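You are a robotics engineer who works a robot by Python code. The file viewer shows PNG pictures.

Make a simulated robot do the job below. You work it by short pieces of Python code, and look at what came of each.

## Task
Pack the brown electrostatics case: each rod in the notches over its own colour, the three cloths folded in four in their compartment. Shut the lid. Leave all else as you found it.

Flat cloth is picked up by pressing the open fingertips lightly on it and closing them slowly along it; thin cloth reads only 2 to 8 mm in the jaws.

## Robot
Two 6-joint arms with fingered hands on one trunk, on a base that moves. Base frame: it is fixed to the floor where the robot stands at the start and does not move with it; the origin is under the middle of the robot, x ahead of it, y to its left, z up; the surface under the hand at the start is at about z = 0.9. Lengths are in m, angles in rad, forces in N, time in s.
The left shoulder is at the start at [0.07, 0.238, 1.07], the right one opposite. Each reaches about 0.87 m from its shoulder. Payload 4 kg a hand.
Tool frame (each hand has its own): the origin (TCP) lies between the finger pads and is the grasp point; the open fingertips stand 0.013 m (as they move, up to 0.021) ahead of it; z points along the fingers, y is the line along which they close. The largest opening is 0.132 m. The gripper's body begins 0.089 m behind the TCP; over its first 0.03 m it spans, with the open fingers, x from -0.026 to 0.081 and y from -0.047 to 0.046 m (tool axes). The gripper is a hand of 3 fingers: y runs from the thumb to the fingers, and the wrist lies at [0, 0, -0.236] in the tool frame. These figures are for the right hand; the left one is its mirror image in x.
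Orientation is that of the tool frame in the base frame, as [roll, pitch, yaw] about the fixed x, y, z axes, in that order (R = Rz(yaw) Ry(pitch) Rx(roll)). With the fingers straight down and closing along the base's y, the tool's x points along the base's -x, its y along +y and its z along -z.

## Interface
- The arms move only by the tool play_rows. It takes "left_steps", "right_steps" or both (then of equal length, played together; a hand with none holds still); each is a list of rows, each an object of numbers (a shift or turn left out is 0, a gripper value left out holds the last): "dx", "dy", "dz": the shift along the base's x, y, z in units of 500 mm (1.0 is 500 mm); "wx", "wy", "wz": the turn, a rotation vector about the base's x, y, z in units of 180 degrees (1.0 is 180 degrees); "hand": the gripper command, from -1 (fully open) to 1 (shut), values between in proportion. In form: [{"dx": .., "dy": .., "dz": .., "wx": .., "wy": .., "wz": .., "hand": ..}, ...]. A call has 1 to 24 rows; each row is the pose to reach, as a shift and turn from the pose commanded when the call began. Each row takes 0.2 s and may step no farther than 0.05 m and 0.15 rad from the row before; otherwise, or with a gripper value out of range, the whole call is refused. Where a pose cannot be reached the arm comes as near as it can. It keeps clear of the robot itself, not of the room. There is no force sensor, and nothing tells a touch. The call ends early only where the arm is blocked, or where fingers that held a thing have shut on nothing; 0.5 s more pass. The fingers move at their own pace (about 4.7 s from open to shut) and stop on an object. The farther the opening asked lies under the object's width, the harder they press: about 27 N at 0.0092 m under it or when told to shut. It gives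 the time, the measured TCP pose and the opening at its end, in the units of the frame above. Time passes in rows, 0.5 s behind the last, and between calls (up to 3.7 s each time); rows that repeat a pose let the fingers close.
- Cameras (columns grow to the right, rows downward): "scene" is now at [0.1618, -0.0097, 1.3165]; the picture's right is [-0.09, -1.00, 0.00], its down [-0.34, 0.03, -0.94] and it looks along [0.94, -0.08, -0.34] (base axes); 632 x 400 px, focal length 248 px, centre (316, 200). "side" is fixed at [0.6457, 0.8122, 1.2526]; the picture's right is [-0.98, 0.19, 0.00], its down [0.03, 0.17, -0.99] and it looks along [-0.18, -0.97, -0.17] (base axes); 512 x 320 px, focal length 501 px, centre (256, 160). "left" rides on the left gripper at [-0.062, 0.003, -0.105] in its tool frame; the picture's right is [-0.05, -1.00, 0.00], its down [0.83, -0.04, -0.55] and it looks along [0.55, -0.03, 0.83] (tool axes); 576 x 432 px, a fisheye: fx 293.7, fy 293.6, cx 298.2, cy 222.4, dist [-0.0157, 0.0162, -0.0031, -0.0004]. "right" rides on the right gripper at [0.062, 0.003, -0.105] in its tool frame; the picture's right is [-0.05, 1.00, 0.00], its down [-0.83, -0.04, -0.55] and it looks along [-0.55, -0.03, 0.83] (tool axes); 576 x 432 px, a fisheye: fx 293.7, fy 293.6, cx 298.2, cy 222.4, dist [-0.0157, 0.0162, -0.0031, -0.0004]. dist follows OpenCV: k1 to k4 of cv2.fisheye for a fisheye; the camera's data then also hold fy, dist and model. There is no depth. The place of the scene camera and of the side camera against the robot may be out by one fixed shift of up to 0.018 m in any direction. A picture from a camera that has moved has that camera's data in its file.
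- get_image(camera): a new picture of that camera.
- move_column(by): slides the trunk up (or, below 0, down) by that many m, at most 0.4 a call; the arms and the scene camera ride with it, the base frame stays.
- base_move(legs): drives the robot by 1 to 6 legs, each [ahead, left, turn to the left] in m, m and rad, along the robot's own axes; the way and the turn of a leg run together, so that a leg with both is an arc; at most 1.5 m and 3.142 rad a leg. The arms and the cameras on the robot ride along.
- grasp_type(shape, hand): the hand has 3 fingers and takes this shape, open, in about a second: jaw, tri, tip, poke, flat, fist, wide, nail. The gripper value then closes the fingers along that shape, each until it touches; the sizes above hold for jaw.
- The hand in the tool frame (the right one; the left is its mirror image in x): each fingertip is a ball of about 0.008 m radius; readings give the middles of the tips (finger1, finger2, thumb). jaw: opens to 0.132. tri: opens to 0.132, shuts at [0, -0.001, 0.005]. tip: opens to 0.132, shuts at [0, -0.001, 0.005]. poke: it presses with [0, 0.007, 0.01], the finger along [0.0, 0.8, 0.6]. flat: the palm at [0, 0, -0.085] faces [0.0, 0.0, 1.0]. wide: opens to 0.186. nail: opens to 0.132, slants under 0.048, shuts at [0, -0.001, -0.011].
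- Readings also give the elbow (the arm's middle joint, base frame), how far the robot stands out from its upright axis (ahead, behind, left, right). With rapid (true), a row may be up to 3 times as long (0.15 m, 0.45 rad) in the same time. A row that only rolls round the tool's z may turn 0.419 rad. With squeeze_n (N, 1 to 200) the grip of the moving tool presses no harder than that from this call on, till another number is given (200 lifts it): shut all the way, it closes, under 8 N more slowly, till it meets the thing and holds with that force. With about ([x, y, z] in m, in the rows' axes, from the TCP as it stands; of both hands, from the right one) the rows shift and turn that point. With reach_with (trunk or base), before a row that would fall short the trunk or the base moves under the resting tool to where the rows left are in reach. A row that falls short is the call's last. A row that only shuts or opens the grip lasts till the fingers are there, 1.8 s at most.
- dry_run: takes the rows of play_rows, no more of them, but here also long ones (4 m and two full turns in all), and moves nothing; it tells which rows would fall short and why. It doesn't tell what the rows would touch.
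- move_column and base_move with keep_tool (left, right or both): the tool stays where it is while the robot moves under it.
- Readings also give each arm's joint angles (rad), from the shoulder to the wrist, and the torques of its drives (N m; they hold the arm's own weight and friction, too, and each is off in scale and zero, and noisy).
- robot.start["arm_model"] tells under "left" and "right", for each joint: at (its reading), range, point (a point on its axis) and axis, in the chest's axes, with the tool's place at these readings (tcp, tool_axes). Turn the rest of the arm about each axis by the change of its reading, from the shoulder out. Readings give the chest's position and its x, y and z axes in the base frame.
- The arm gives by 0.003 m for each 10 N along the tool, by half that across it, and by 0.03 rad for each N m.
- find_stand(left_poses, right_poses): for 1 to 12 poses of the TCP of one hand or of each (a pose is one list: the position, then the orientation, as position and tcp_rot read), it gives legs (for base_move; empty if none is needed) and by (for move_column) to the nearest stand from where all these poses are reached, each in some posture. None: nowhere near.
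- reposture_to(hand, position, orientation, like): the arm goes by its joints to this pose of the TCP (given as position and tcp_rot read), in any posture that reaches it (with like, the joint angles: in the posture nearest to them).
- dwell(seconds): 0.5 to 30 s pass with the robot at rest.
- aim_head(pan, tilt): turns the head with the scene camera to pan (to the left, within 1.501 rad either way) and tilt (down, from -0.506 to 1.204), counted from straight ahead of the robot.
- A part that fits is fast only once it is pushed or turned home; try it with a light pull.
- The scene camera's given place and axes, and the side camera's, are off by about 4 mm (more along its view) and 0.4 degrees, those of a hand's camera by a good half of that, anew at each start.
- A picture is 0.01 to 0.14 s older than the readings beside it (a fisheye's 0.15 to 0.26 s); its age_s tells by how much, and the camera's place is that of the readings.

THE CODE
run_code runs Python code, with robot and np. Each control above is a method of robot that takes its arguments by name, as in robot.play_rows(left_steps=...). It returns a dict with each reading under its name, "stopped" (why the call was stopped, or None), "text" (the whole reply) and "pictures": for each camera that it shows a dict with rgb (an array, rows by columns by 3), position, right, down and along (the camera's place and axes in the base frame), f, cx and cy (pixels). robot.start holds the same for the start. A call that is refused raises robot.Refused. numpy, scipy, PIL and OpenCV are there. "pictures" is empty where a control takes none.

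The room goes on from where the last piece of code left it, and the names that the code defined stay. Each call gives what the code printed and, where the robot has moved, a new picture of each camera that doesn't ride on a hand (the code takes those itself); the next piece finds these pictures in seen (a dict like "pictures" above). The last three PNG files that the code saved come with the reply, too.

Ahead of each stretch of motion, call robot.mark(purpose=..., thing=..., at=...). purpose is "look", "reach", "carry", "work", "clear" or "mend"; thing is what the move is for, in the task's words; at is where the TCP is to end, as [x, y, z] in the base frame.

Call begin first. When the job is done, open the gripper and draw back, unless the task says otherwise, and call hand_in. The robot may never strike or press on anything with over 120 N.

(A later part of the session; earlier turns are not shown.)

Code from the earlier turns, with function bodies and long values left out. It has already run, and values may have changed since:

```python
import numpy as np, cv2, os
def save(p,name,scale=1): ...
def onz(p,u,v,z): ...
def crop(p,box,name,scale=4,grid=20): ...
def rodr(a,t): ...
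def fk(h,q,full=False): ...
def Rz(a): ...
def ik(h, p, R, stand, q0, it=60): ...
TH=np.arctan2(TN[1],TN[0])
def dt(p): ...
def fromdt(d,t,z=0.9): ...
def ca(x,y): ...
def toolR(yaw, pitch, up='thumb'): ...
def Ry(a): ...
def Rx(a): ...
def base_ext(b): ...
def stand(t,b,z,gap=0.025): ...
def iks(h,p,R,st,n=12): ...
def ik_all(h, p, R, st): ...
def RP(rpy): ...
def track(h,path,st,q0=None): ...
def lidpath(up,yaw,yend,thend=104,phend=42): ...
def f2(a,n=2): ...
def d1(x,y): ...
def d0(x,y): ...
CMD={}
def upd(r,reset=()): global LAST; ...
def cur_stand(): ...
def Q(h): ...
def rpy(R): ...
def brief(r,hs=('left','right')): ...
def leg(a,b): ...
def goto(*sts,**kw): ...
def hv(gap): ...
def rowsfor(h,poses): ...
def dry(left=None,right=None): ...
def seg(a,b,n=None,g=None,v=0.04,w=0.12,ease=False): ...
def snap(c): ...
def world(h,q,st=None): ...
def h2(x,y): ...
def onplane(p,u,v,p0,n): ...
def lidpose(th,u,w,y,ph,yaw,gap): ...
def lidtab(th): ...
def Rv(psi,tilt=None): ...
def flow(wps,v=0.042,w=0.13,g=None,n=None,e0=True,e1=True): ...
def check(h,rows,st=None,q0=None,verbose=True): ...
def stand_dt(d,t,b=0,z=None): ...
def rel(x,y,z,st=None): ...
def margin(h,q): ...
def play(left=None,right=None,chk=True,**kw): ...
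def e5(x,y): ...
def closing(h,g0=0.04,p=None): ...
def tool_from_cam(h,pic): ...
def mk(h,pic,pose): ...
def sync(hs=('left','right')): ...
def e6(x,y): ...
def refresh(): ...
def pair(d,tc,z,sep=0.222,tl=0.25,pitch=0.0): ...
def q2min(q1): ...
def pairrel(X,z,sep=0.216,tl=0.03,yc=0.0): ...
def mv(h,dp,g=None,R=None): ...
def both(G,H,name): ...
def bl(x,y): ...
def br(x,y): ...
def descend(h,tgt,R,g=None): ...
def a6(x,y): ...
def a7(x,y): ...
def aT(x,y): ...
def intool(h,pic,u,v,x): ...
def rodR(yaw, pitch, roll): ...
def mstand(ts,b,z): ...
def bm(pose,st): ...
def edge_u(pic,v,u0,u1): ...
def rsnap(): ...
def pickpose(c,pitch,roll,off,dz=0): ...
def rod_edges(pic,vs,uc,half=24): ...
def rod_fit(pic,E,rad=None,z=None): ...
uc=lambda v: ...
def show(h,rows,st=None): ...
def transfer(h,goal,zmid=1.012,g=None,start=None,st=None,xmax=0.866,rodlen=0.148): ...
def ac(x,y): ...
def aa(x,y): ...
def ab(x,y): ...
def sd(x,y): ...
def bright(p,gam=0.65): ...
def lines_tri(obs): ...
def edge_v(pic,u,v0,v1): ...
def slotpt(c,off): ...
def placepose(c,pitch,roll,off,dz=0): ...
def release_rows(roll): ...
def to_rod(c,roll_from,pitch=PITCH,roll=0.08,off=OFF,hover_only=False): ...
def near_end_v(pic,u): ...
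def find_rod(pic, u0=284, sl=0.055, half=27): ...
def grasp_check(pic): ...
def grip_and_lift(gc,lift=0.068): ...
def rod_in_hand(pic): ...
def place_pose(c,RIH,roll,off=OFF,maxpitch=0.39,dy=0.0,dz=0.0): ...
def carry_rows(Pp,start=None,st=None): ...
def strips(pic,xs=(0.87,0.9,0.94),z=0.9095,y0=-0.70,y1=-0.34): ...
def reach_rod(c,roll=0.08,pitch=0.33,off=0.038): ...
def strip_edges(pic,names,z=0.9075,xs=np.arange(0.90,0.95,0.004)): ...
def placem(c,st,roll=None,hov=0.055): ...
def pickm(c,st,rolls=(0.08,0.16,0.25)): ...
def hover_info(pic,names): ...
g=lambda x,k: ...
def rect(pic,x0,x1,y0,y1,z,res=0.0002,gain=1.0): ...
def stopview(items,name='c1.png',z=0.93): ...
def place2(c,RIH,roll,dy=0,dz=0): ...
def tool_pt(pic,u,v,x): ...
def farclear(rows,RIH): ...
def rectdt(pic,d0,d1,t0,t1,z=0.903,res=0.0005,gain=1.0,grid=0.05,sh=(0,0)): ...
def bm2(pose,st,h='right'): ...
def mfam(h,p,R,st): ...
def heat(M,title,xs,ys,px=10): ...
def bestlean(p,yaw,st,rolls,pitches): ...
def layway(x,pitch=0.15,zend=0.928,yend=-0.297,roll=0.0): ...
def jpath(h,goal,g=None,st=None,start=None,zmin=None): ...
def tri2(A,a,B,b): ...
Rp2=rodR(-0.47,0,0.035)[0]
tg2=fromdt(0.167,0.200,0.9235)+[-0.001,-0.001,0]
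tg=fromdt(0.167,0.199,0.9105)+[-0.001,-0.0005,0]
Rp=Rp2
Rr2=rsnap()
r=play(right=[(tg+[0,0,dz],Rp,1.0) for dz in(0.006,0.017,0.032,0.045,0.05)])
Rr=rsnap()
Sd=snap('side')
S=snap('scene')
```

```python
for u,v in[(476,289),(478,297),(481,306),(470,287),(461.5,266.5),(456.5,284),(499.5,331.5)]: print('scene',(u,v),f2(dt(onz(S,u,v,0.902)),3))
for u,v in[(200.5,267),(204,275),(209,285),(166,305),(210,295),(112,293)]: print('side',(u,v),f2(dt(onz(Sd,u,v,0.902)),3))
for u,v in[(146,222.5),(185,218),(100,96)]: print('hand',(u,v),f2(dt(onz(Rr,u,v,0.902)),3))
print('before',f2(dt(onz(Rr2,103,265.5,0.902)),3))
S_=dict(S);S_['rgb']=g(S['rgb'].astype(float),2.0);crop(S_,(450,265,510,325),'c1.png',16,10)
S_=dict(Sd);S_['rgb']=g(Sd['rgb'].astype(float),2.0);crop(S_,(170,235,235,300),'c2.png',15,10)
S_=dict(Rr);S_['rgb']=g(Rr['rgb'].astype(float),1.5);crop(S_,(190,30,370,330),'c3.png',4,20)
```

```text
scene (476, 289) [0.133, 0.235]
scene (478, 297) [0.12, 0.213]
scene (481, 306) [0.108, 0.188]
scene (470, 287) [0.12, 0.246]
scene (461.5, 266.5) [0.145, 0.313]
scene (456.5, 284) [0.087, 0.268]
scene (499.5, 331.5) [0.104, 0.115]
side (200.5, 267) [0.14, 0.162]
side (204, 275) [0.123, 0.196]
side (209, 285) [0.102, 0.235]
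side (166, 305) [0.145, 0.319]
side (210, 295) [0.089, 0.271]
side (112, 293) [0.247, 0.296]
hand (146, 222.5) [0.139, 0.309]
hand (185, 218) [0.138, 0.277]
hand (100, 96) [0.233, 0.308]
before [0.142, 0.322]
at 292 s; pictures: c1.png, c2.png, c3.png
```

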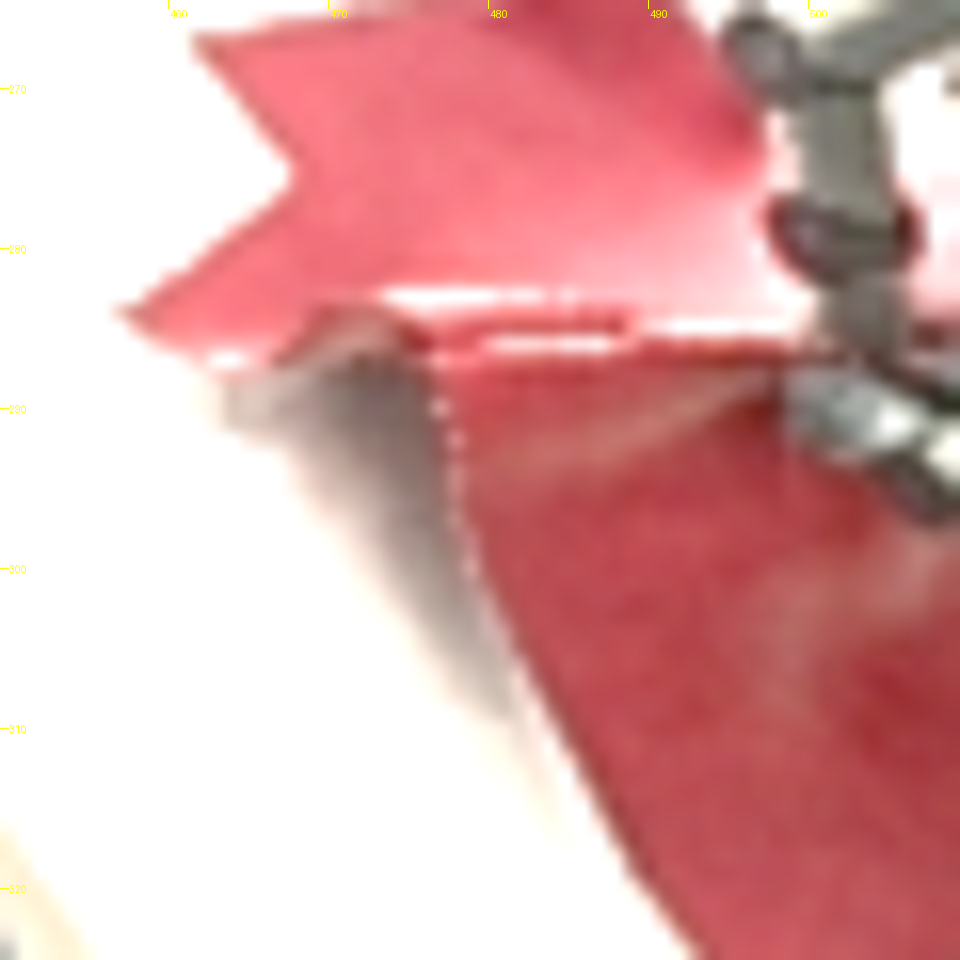

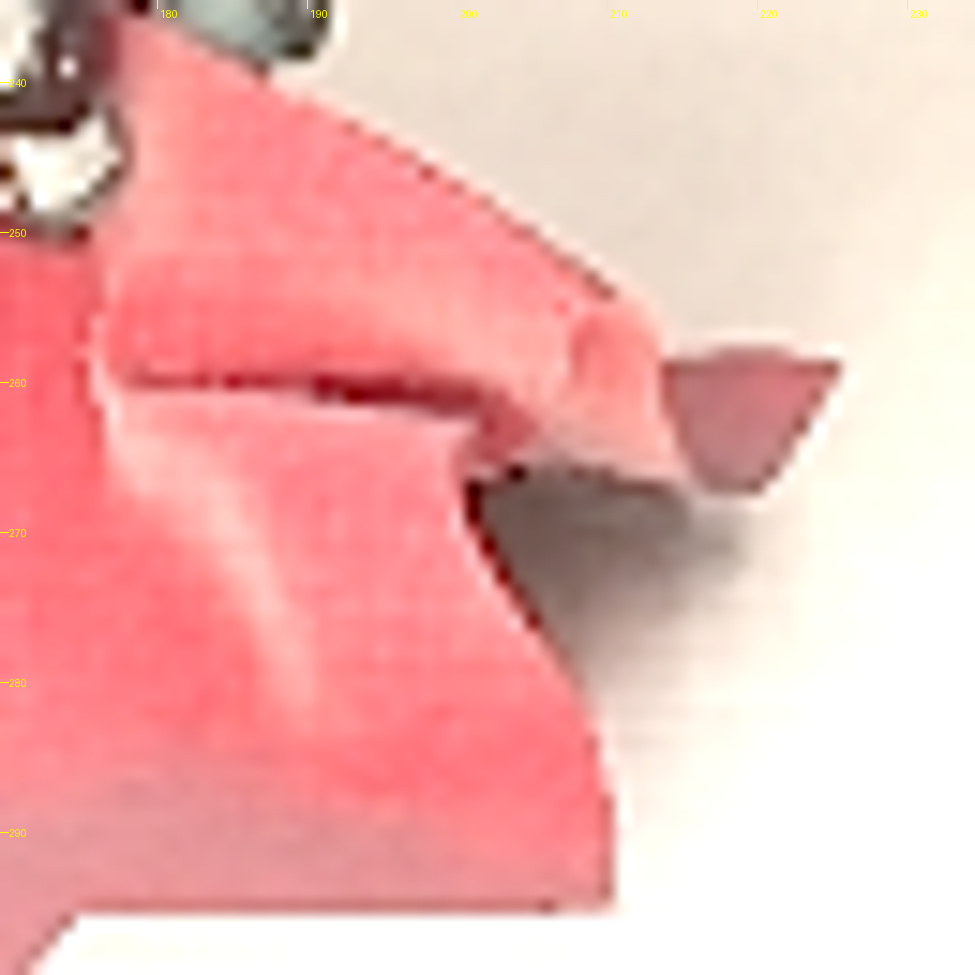

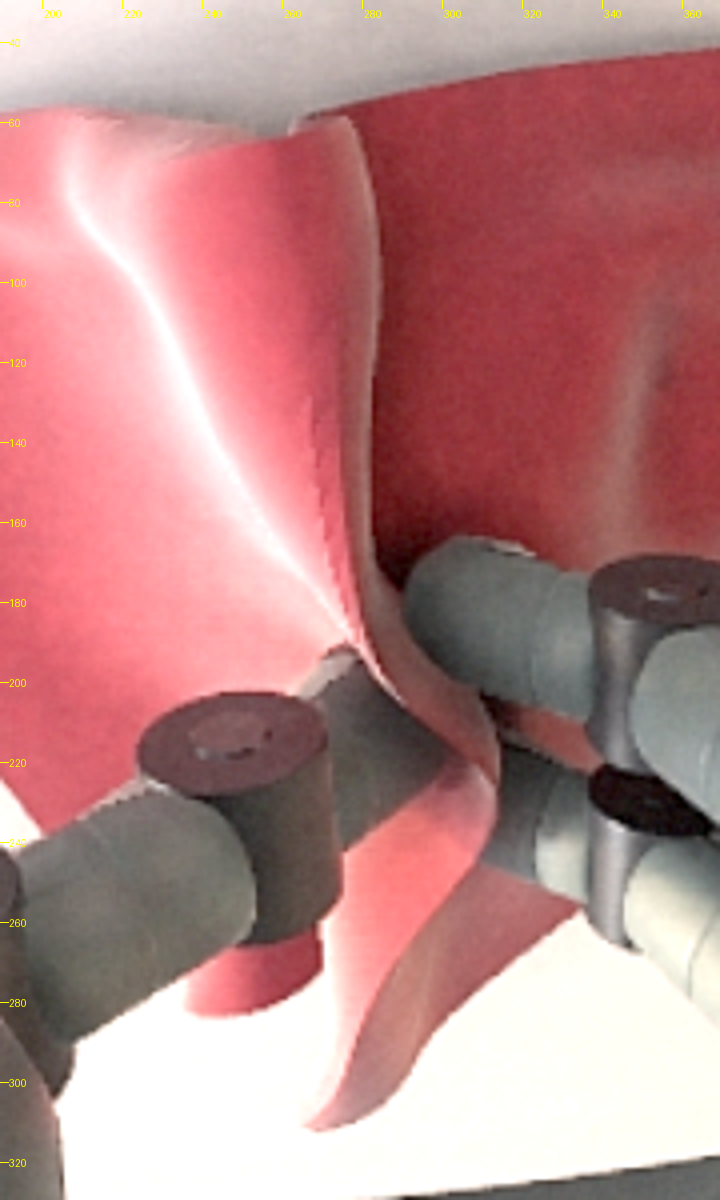

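```python
ax=Rp[:,0].copy();ax[2]=0
tgb=tg+ax*0.028
robot.mark(purpose='mend',thing='red cloth',at=[float(x) for x in tgb+[0,0,0.003]])
rows=[(tg+ax*a_+[0,0,dz],Rp,1.0) for a_,dz in((0.005,0.047),(0.014,0.04),(0.023,0.03),(0.028,0.02),(0.028,0.01),(0.028,0.004),(0.028,0.002))]
r=play(right=rows);brief(r,['right'])
Rr=rsnap();save(Rr,'r.png',2);Sd=snap('side');crop(Sd,(80,190,260,320),'c2.png',6,20)
```

```text
right 7 rows, margin 0.39 (0, [0.32, 0.69, 1.12, 0.64, -1.56, 2.62]) max step 0.09 end [0.44, 0.63, 0.8, 0.56, -1.4, 2.47]
t 293.9 stopped: None stand [-0.092, -0.034, 0.86, 1.456]
  right [0.6488, -0.0509, 0.9123] dt [0.1951, 0.1975] err [0.0015, 0.0012, -0.0002] rot 0.002 gap 0.0082 q [0.46, 0.63, 0.79, 0.55, -1.4, 2.46] tq [6.4, 7.3, 4.8, -0.2, 0.2, 0.0]
at 294 s; pictures: scene, side, r.png, c2.png
```

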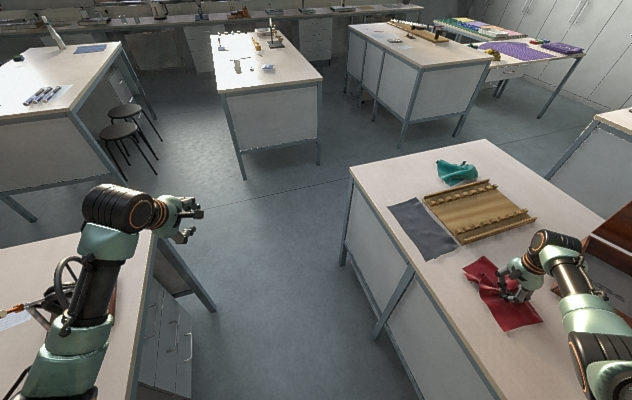

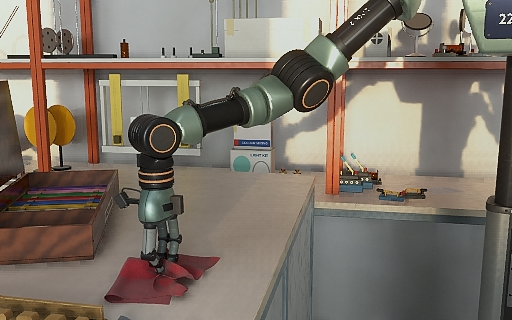

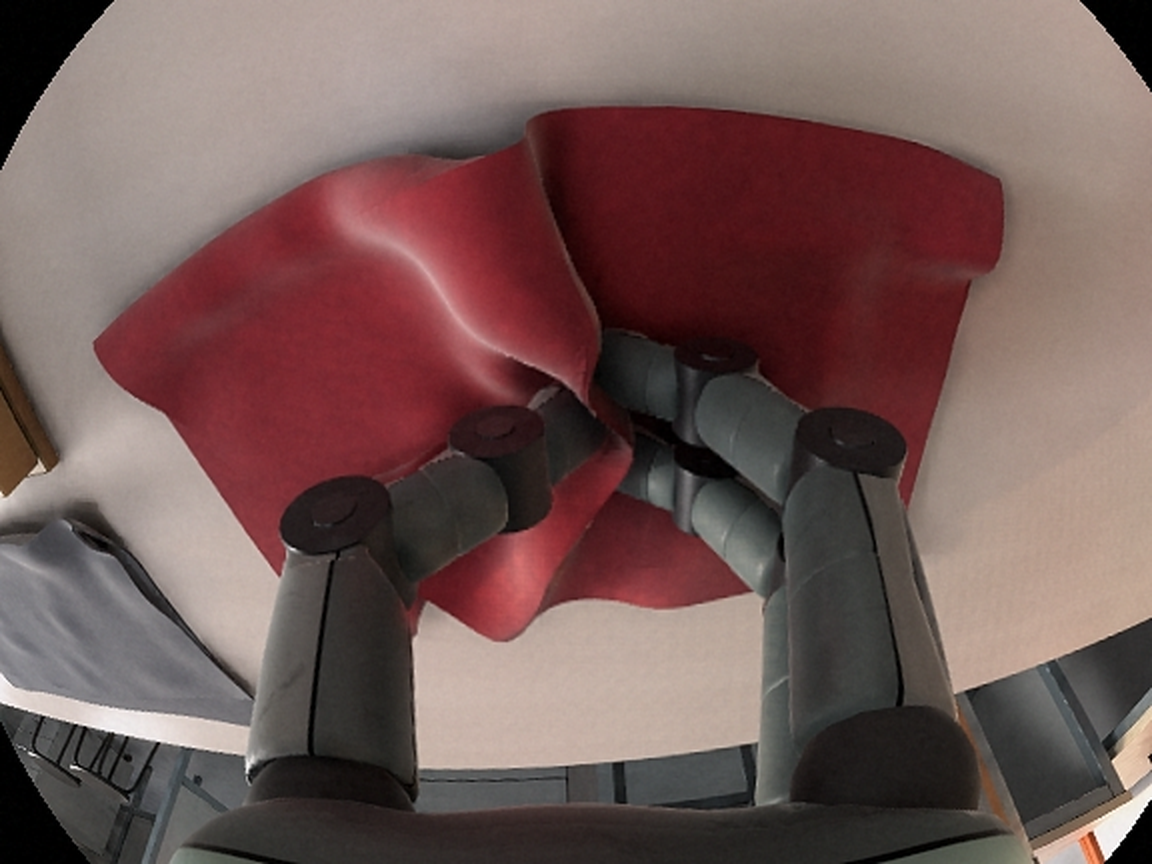

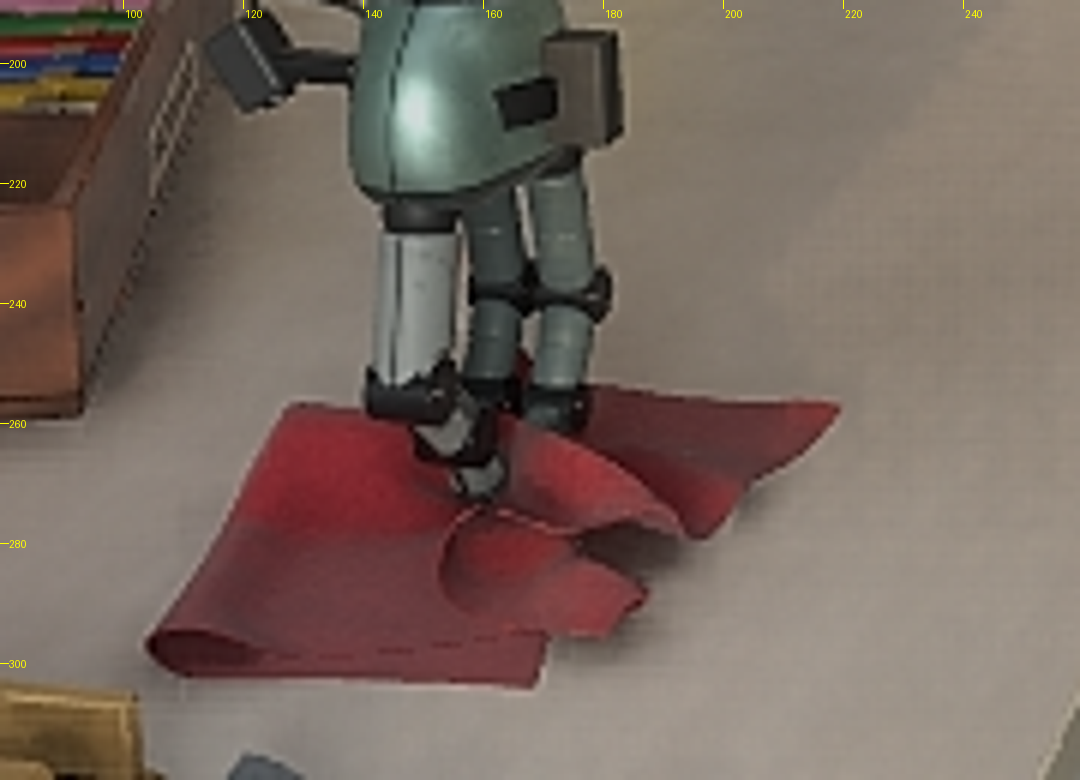

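```python
tgb=tg+ax*0.028+[0,0,0.003];Rp3=rodR(-0.47,0,0.015)[0]
r=play(right=[(tgb,Rp,hv(0.02)),(tgb,Rp,hv(0.04)),(tgb,Rp3,hv(0.06)),(tgb+[0,0,0.0003],Rp3,hv(0.08))],chk=False);brief(r,['right']);print(LAST['right_fingertips'])
Rr=rsnap();save(Rr,'r.png',2);Sd=snap('side');crop(Sd,(80,190,260,320),'c2.png',6,20)
```

```text
t 297.1 stopped: None stand [-0.092, -0.034, 0.86, 1.456]
  right [0.6488, -0.0521, 0.9133] dt [0.1956, 0.1964] err [0.0015, -0.0, -0.0005] rot 0.008 gap 0.0401 q [0.43, 0.64, 0.82, 0.57, -1.39, 2.47] tq [7.5, 7.1, 4.4, 0.1, 0.2, -0.0]
[[0.0116, 0.0239, 0.0027], [-0.0115, 0.0315, 0.0041], [-0.0004, -0.0219, 0.0012]]
at 298 s; pictures: scene, side, r.png, c2.png
```

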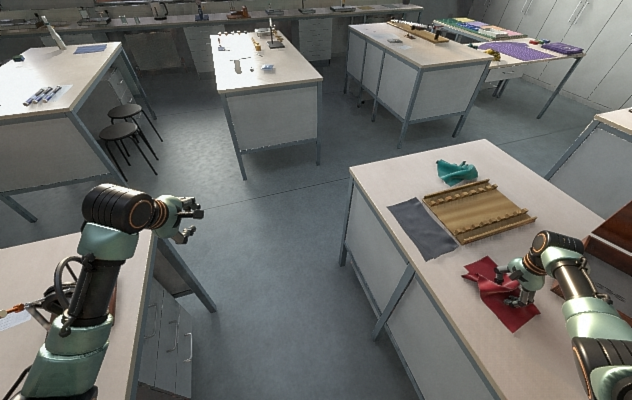

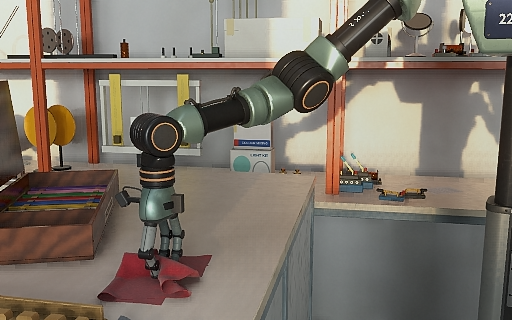

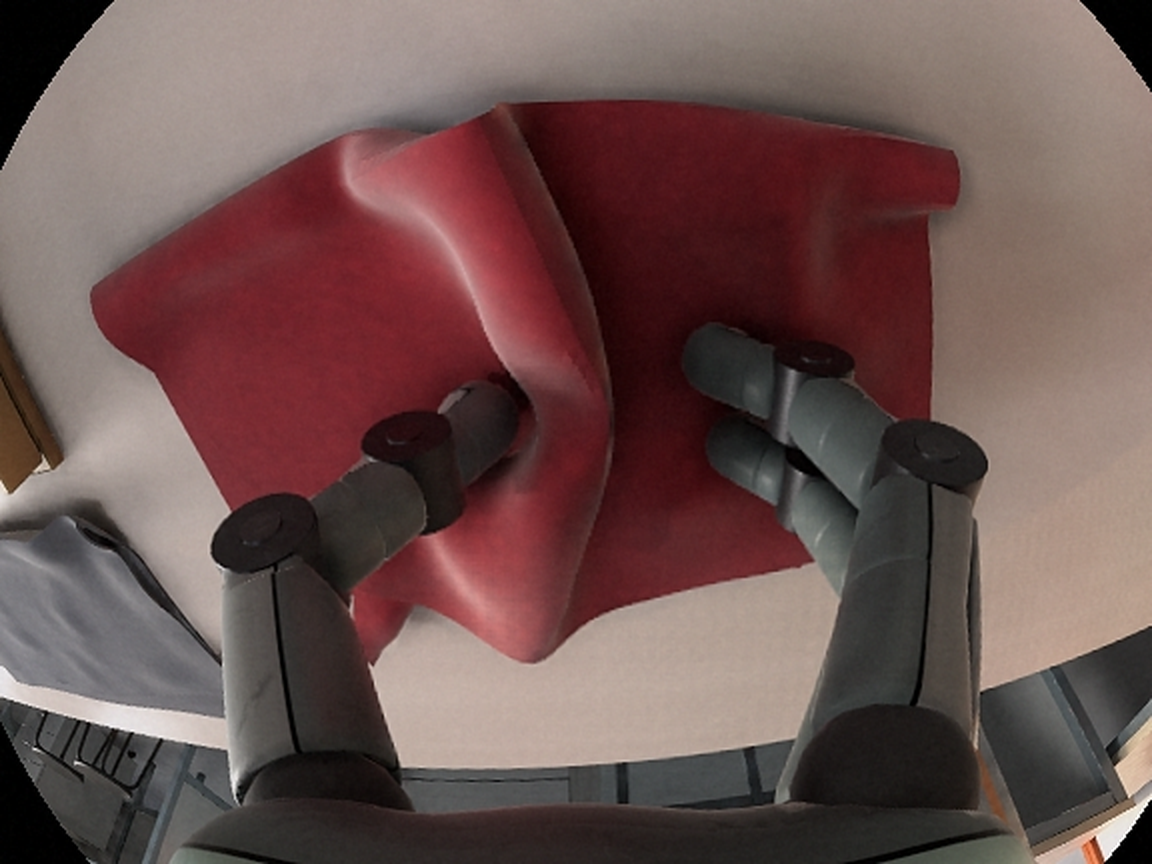

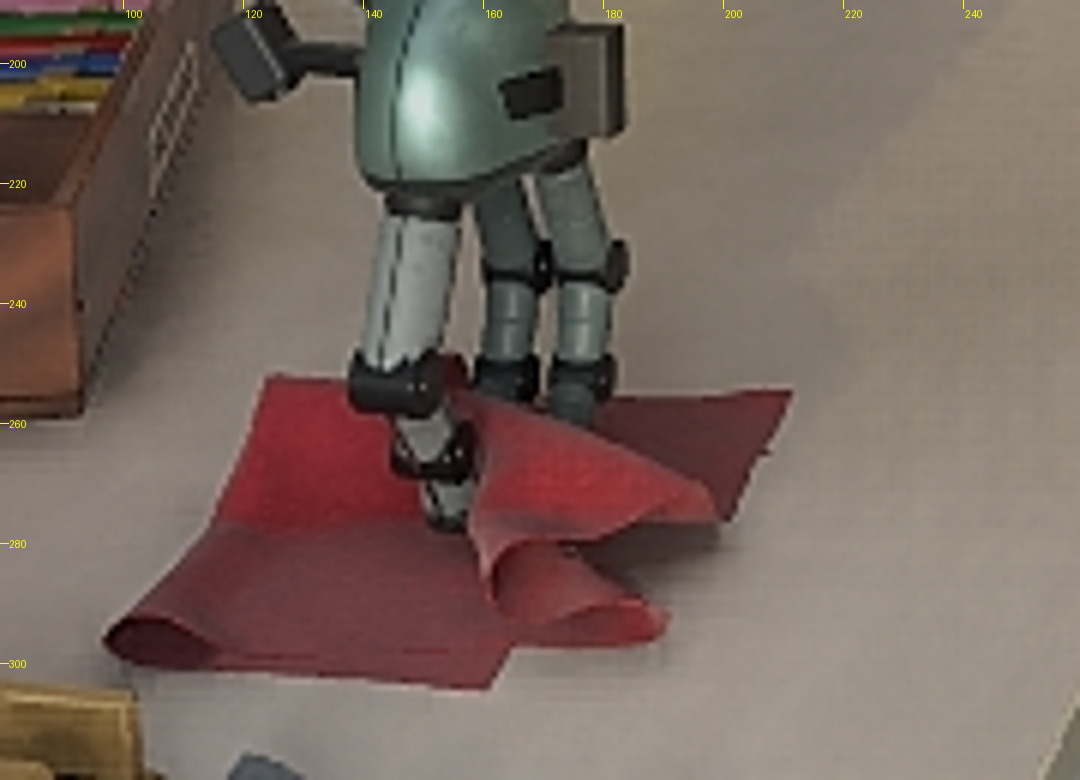

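```python
r=robot.get_image(camera='right');print(r['text'][-1500:])
Rr=rsnap();save(Rr,'r.png',2);Sd=snap('side');crop(Sd,(80,190,260,320),'c2.png',6,20);S=snap('scene');crop(S,(440,240,560,350),'c1.png',8,20)
```

```text
taken
at 298 s; pictures: r.png, c2.png, c1.png
```

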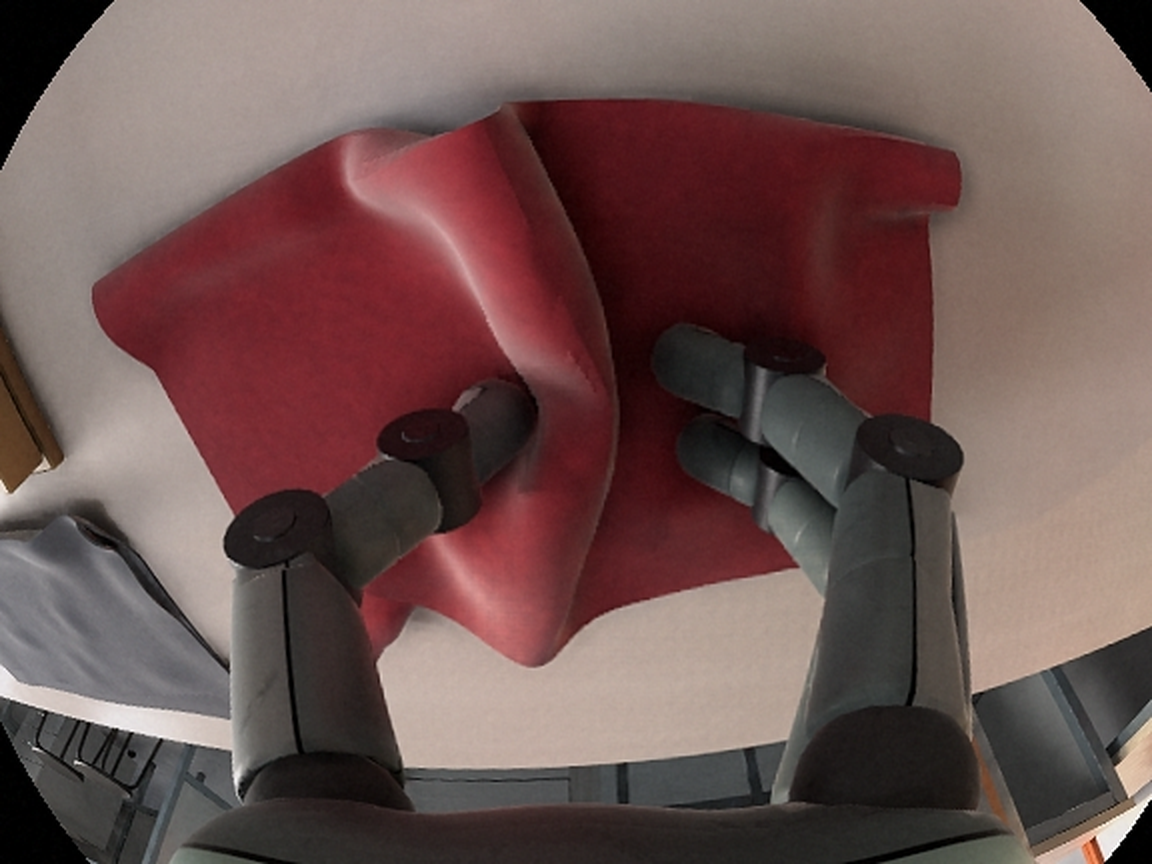

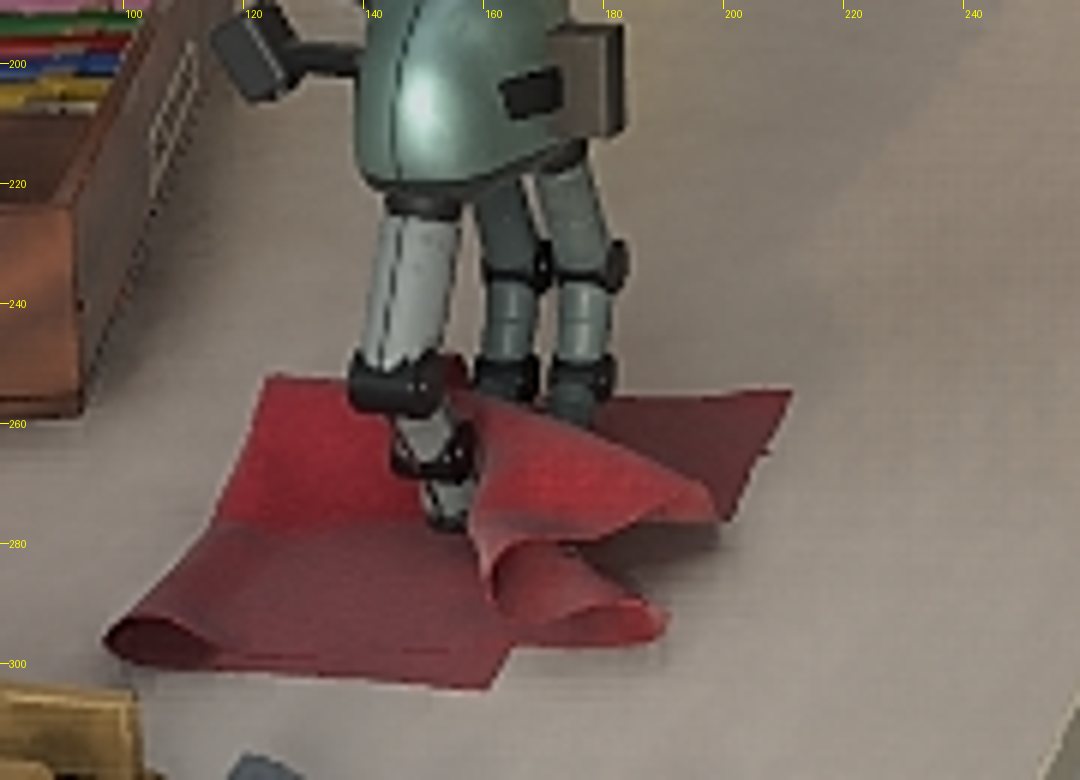

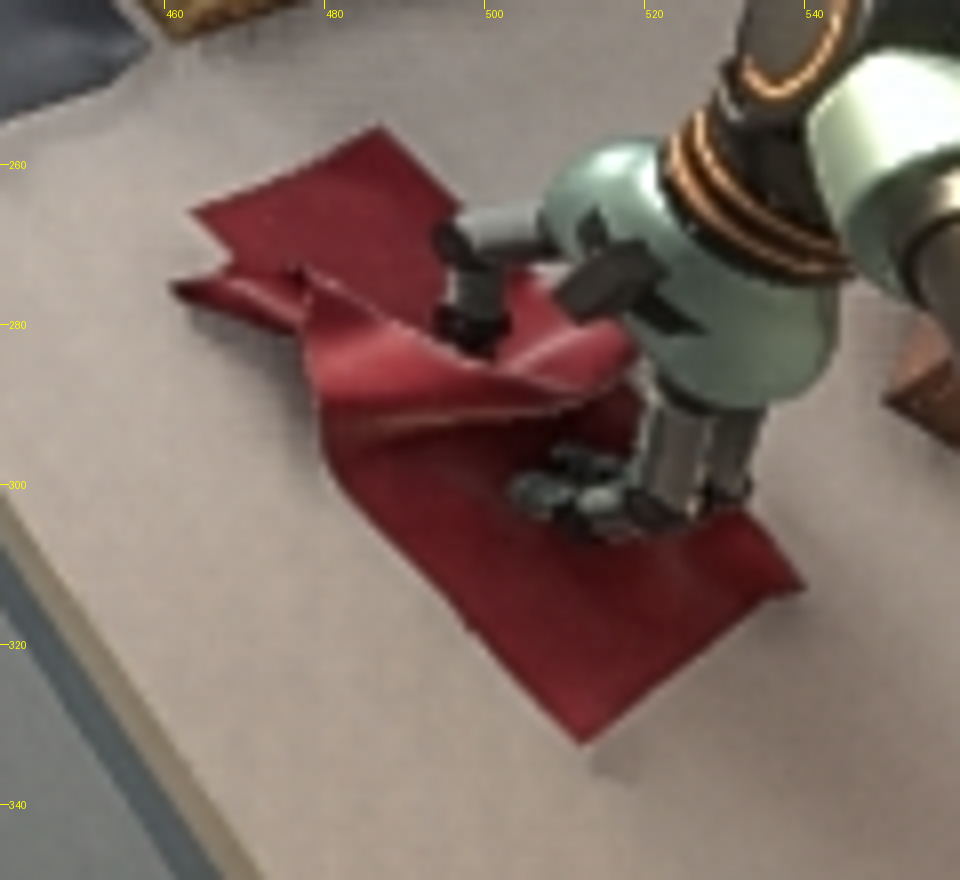

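```python
r=play(right=[(CMD['right'][0],CMD['right'][1],hv(0.085))],chk=False);brief(r,['right']);print(LAST['right_fingertips'])
Rr=rsnap();save(Rr,'r.png',2);Sd=snap('side');crop(Sd,(80,190,260,320),'c2.png',6,20)
```

```text
t 298.9 stopped: None stand [-0.092, -0.034, 0.86, 1.456]
  right [0.6489, -0.0513, 0.9135] dt [0.1953, 0.1972] err [0.0016, 0.0008, -0.0003] rot 0.004 gap 0.0894 q [0.43, 0.64, 0.82, 0.58, -1.39, 2.47] tq [6.8, 7.4, 4.5, -0.0, -0.1, 0.0]
[[0.0116, 0.0513, 0.0053], [-0.0118, 0.0543, 0.0043], [-0.0001, -0.0584, 0.0036]]
at 299 s; pictures: scene, side, r.png, c2.png
```

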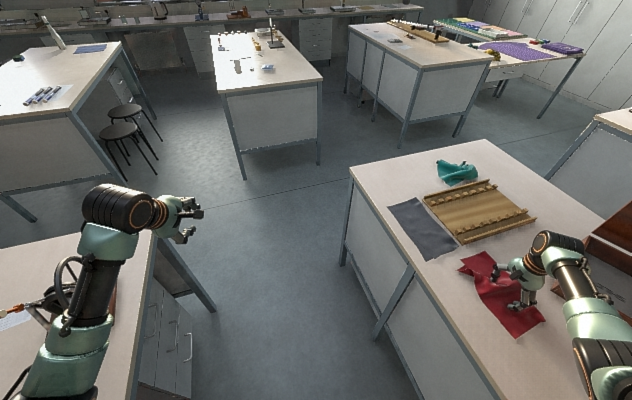

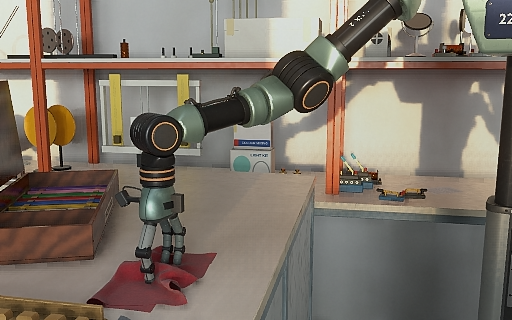

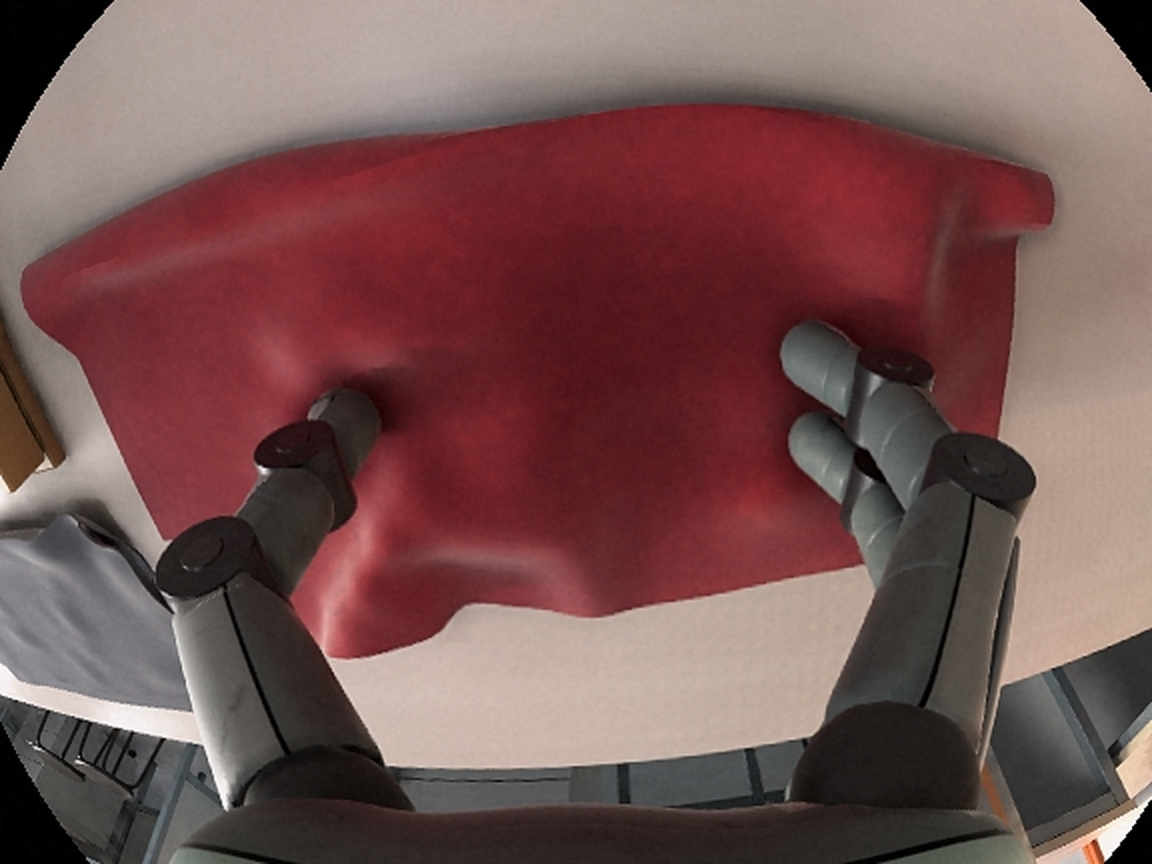

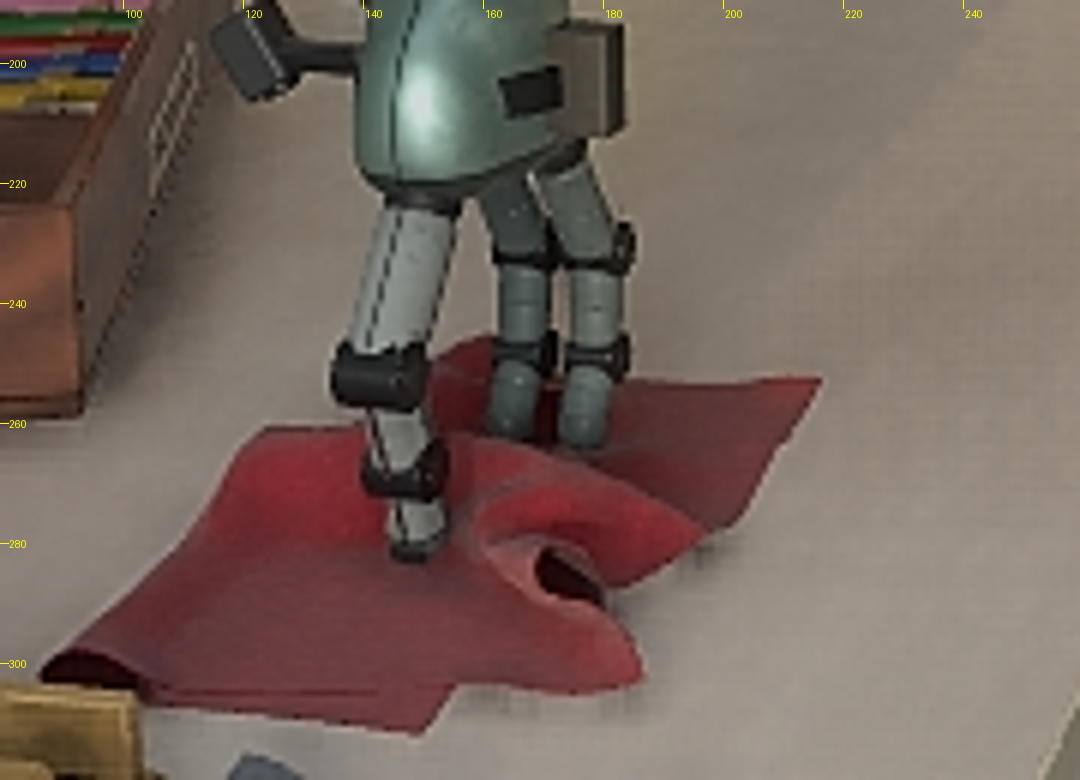

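```python
r=play(right=[(CMD['right'][0],CMD['right'][1],hv(0.11)),(CMD['right'][0],CMD['right'][1],hv(0.13))],chk=False);brief(r,['right']);print(LAST['right_fingertips'])
Rr=rsnap();rectdt(Rr,0.05,0.32,0.02,0.40,res=0.0003,gain=1.3).save('r.png');Sd=snap('side');crop(Sd,(70,190,260,320),'c2.png',6,20);S=snap('scene');crop(S,(440,240,560,350),'c1.png',8,20)
```

```text
t 301.5 stopped: None stand [-0.092, -0.033, 0.86, 1.456]
  right [0.6494, -0.0499, 0.9135] dt [0.1953, 0.1987] err [0.0021, 0.0022, -0.0003] rot 0.005 gap 0.13 q [0.43, 0.64, 0.83, 0.58, -1.38, 2.47] tq [5.9, 8.3, 4.2, -0.3, -0.4, 0.0]
[[0.0118, 0.0737, 0.0048], [-0.0117, 0.0726, 0.0049], [-0.0001, -0.0762, 0.0041]]
at 302 s; pictures: scene, side, r.png, c2.png, c1.png
```

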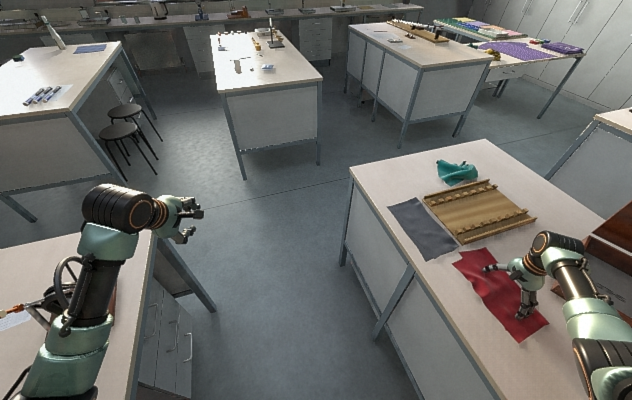

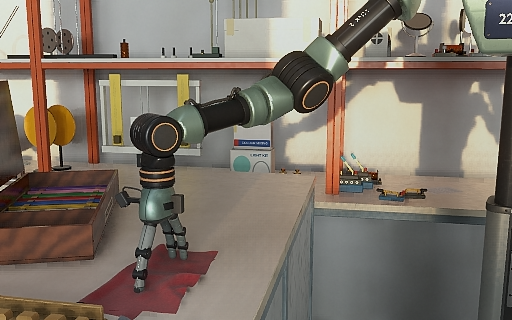

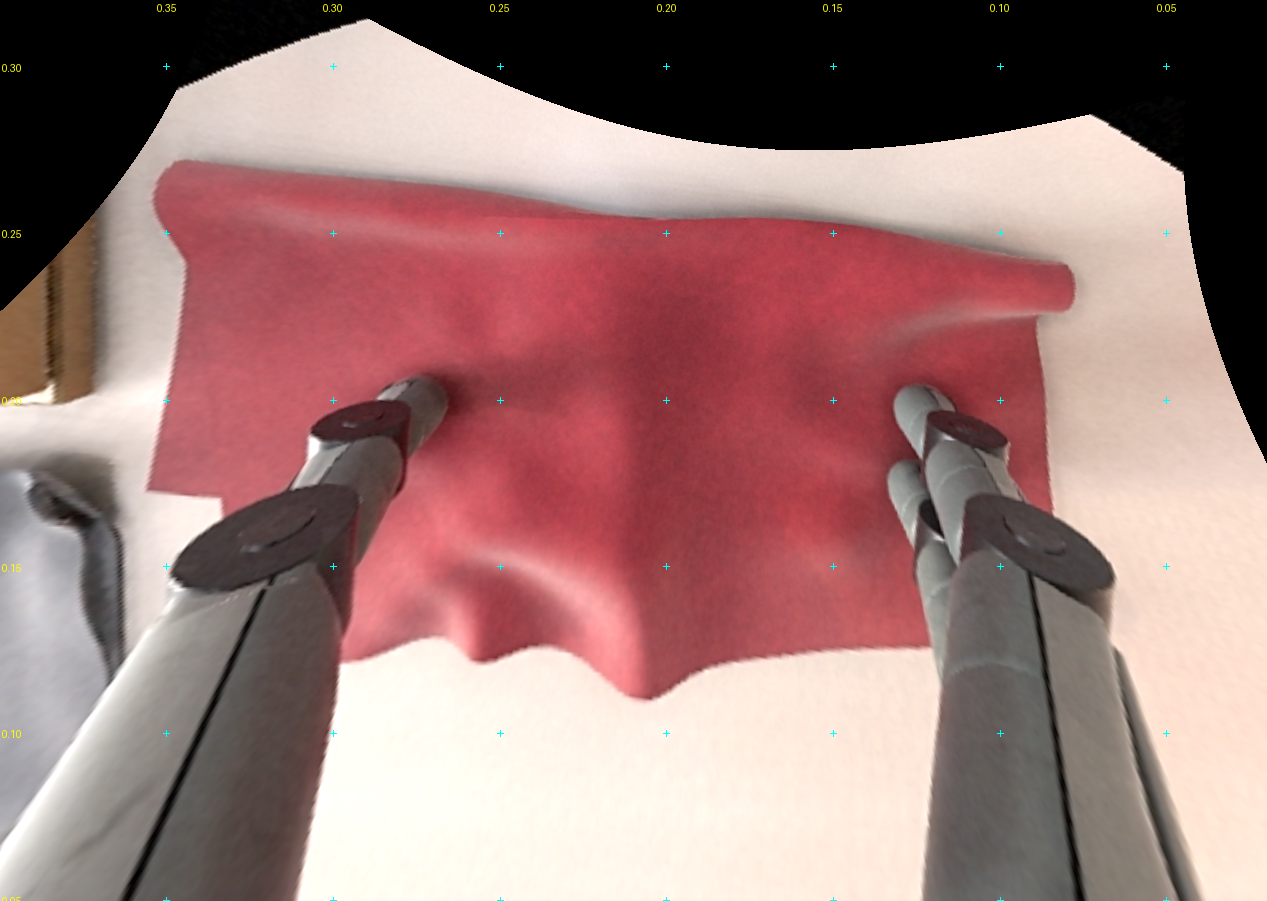

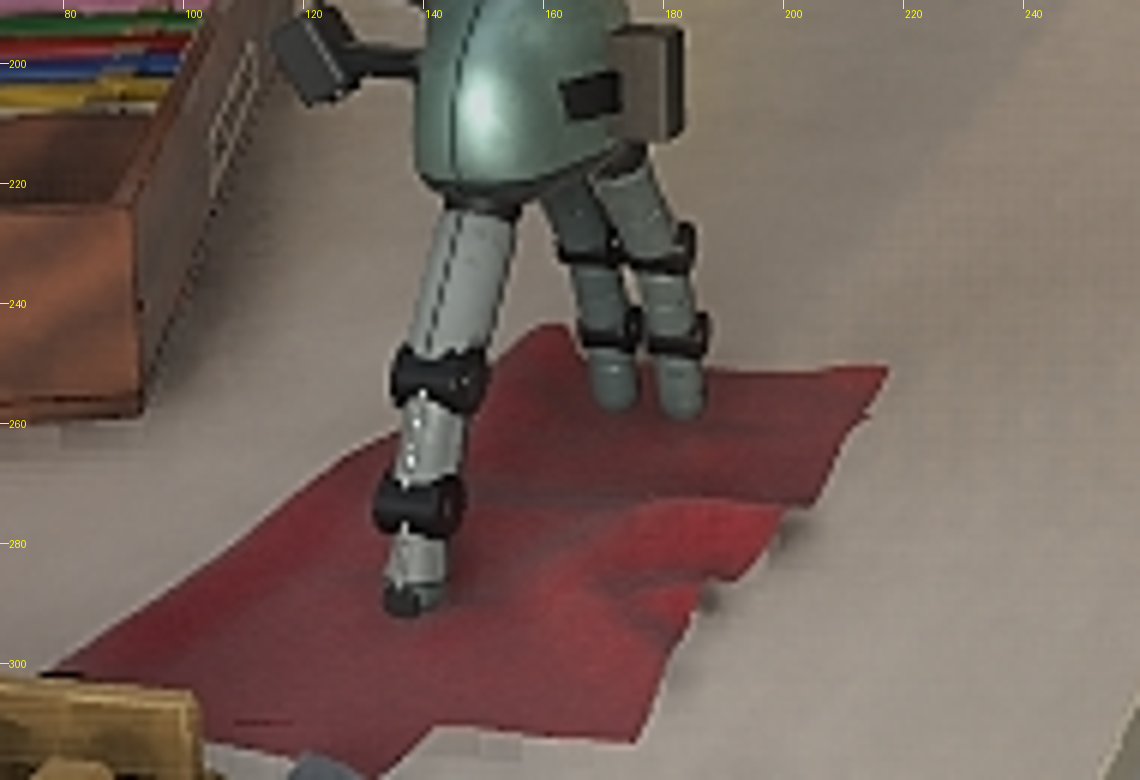

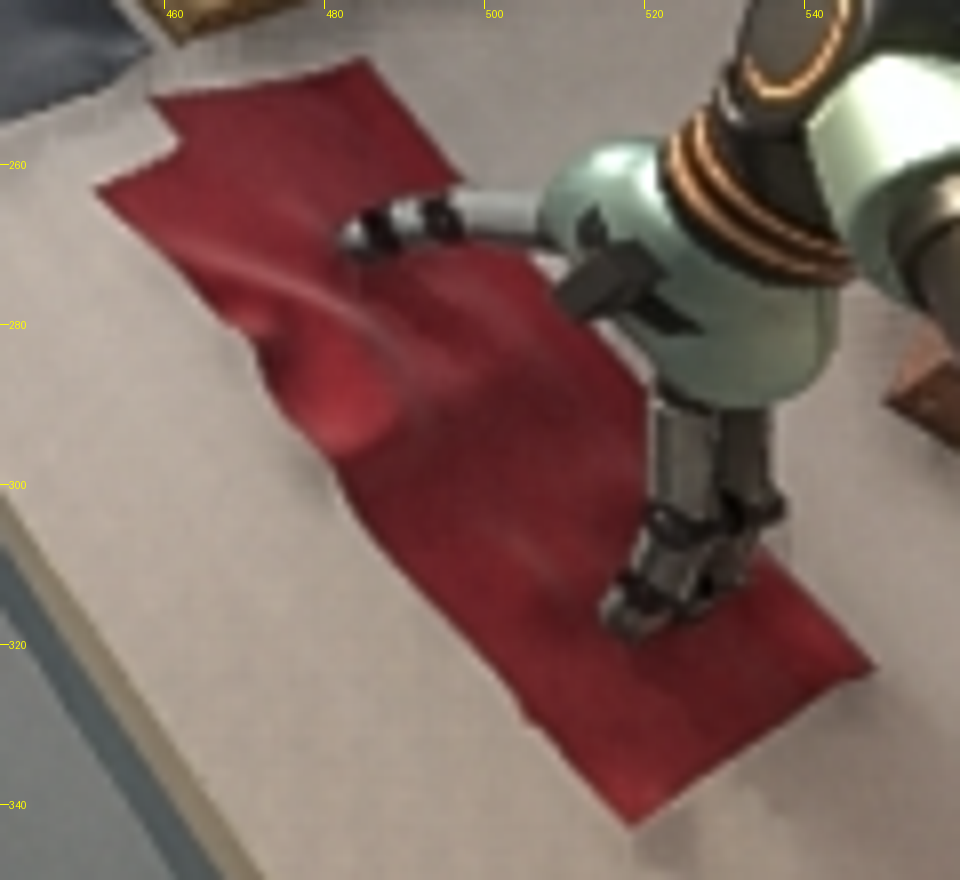

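```python
Rg=rodR(TH,0,0)[0]
def foldway(d,tl,tr,yaw=TH):
    tm=(tl+tr)/2
    return [(fromdt(d,tl-0.04,0.912),rodR(yaw,0,0)[0]),(fromdt(d,tl-0.02,1.0),rodR(yaw,0,0)[0]),(fromdt(d,tm,1.0),rodR(yaw,0,-0.25)[0]),(fromdt(d,tr+0.04,0.93),rodR(yaw,0,-0.5)[0]),(fromdt(d,tr-0.01,0.93),rodR(yaw,0,-0.3)[0]),
            (fromdt(d,tm-0.02,0.912),rodR(yaw,0,0)[0]),(fromdt(d,tm-0.05,1.07),rodR(yaw,0,0)[0])]
W=foldway(0.105,0.635,0.365)
for b in(0.9,1.05,1.25):
  print(b)
  for d in(-0.36,-0.42,-0.48,-0.52):
    print(d,[round(float(min(bm2(p,stand_dt(d,t,b,1.456)) for p in W)),2) for t in np.arange(0.1,0.42,0.04)])
```

```text
0.9
-0.36 [-1.0, -1.0, -1.0, -1.0, -1.0, -1.0, -1.0, 0.01]
-0.42 [-1.0, -1.0, -1.0, -1.0, -1.0, -1.0, -1.0, 0.11]
-0.48 [-1.0, -1.0, -1.0, -1.0, -1.0, -1.0, 0.03, 0.14]
-0.52 [-1.0, -1.0, -1.0, -1.0, -1.0, 0.03, 0.06, 0.15]
1.05
-0.36 [-1.0, -1.0, -1.0, -1.0, -1.0, -1.0, -1.0, -1.0]
-0.42 [-1.0, -1.0, -1.0, -1.0, -1.0, 0.04, -1.0, -1.0]
-0.48 [-1.0, -1.0, -1.0, 0.02, 0.07, 0.16, 0.06, -1.0]
-0.52 [-1.0, -1.0, -1.0, -1.0, 0.11, 0.2, 0.19, -1.0]
1.25
-0.36 [-1.0, -1.0, -1.0, -1.0, -1.0, -1.0, -1.0, -1.0]
-0.42 [-1.0, -1.0, -1.0, -1.0, -1.0, -1.0, -1.0, -1.0]
-0.48 [-1.0, -1.0, 0.08, -1.0, -1.0, -1.0, -1.0, -1.0]
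-0.52 [-1.0, -1.0, -1.0, 0.09, -1.0, -1.0, -1.0, -1.0]
at 302 s; pictures: none, as the robot has not moved
```

```python
p,R=CMD['right']
robot.mark(purpose='clear',thing='red cloth',at=[float(x) for x in p+[0,0,0.085]])
r=play(right=[(p+[0,0,dz],R,g_) for dz,g_ in((0.008,hv(0.13)),(0.03,hv(0.13)),(0.065,hv(0.04)),(0.085,hv(0.04)))])
RED1=rsnap()
stG=stand_dt(-0.50,0.31,1.05,1.456)
hov=(fromdt(0.105,0.585,0.99),Rg)
robot.mark(purpose='reach',thing='grey cloth',at=[float(x) for x in fromdt(0.105,0.615,0.912)])
r=goto(stG);sync();brief(r,['right'])
rows=flow([CMD['right'],hov],g=hv(0.04));r=play(right=rows);brief(r,['right'])
Rr=rsnap();rectdt(RED1,0.05,0.32,0.02,0.40,res=0.0004,gain=1.3).save('c1.png');rectdt(Rr,-0.01,0.22,0.33,0.70,res=0.0003,gain=1.3).save('c2.png')
S=snap('scene')
```

```text
right 4 rows, margin 0.4 (3, [0.34, 0.77, 1.14, 0.71, -1.61, 2.61]) max step 0.12 end [0.34, 0.77, 1.14, 0.71, -1.61, 2.61]
left sync shift [0.0016, 0.0017, 0.0003] 0.0017
right sync shift [-0.0001, -0.0007, -0.0001] 0.0018
t 306.0 stopped: None stand [0.051, 0.322, 0.666, 1.456]
  right [0.7739, 0.1614, 0.9967] dt [0.2311, 0.4406] err [0.0, 0.0, 0.0] rot 0.0 gap 0.0394 q [0.35, 0.76, 1.13, 0.7, -1.61, 2.6] tq [6.9, 9.8, 5.4, 0.1, -0.1, 0.0]
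right 6 rows, margin 0.25 (5, [0.42, 0.37, 1.32, 0.34, -1.76, 2.53]) max step 0.09 end [0.42, 0.37, 1.32, 0.34, -1.76, 2.53]
t 308.3 stopped: None stand [0.05, 0.321, 0.666, 1.456]
  right [0.7117, 0.342, 0.9898] dt [0.1052, 0.5851] err [0.0002, 0.0, -0.0002] rot 0.007 gap 0.0394 q [0.42, 0.37, 1.32, 0.34, -1.75, 2.54] tq [9.2, 4.8, 6.4, 0.1, -0.0, -0.0]
at 308 s; pictures: scene, side, c1.png, c2.png
```

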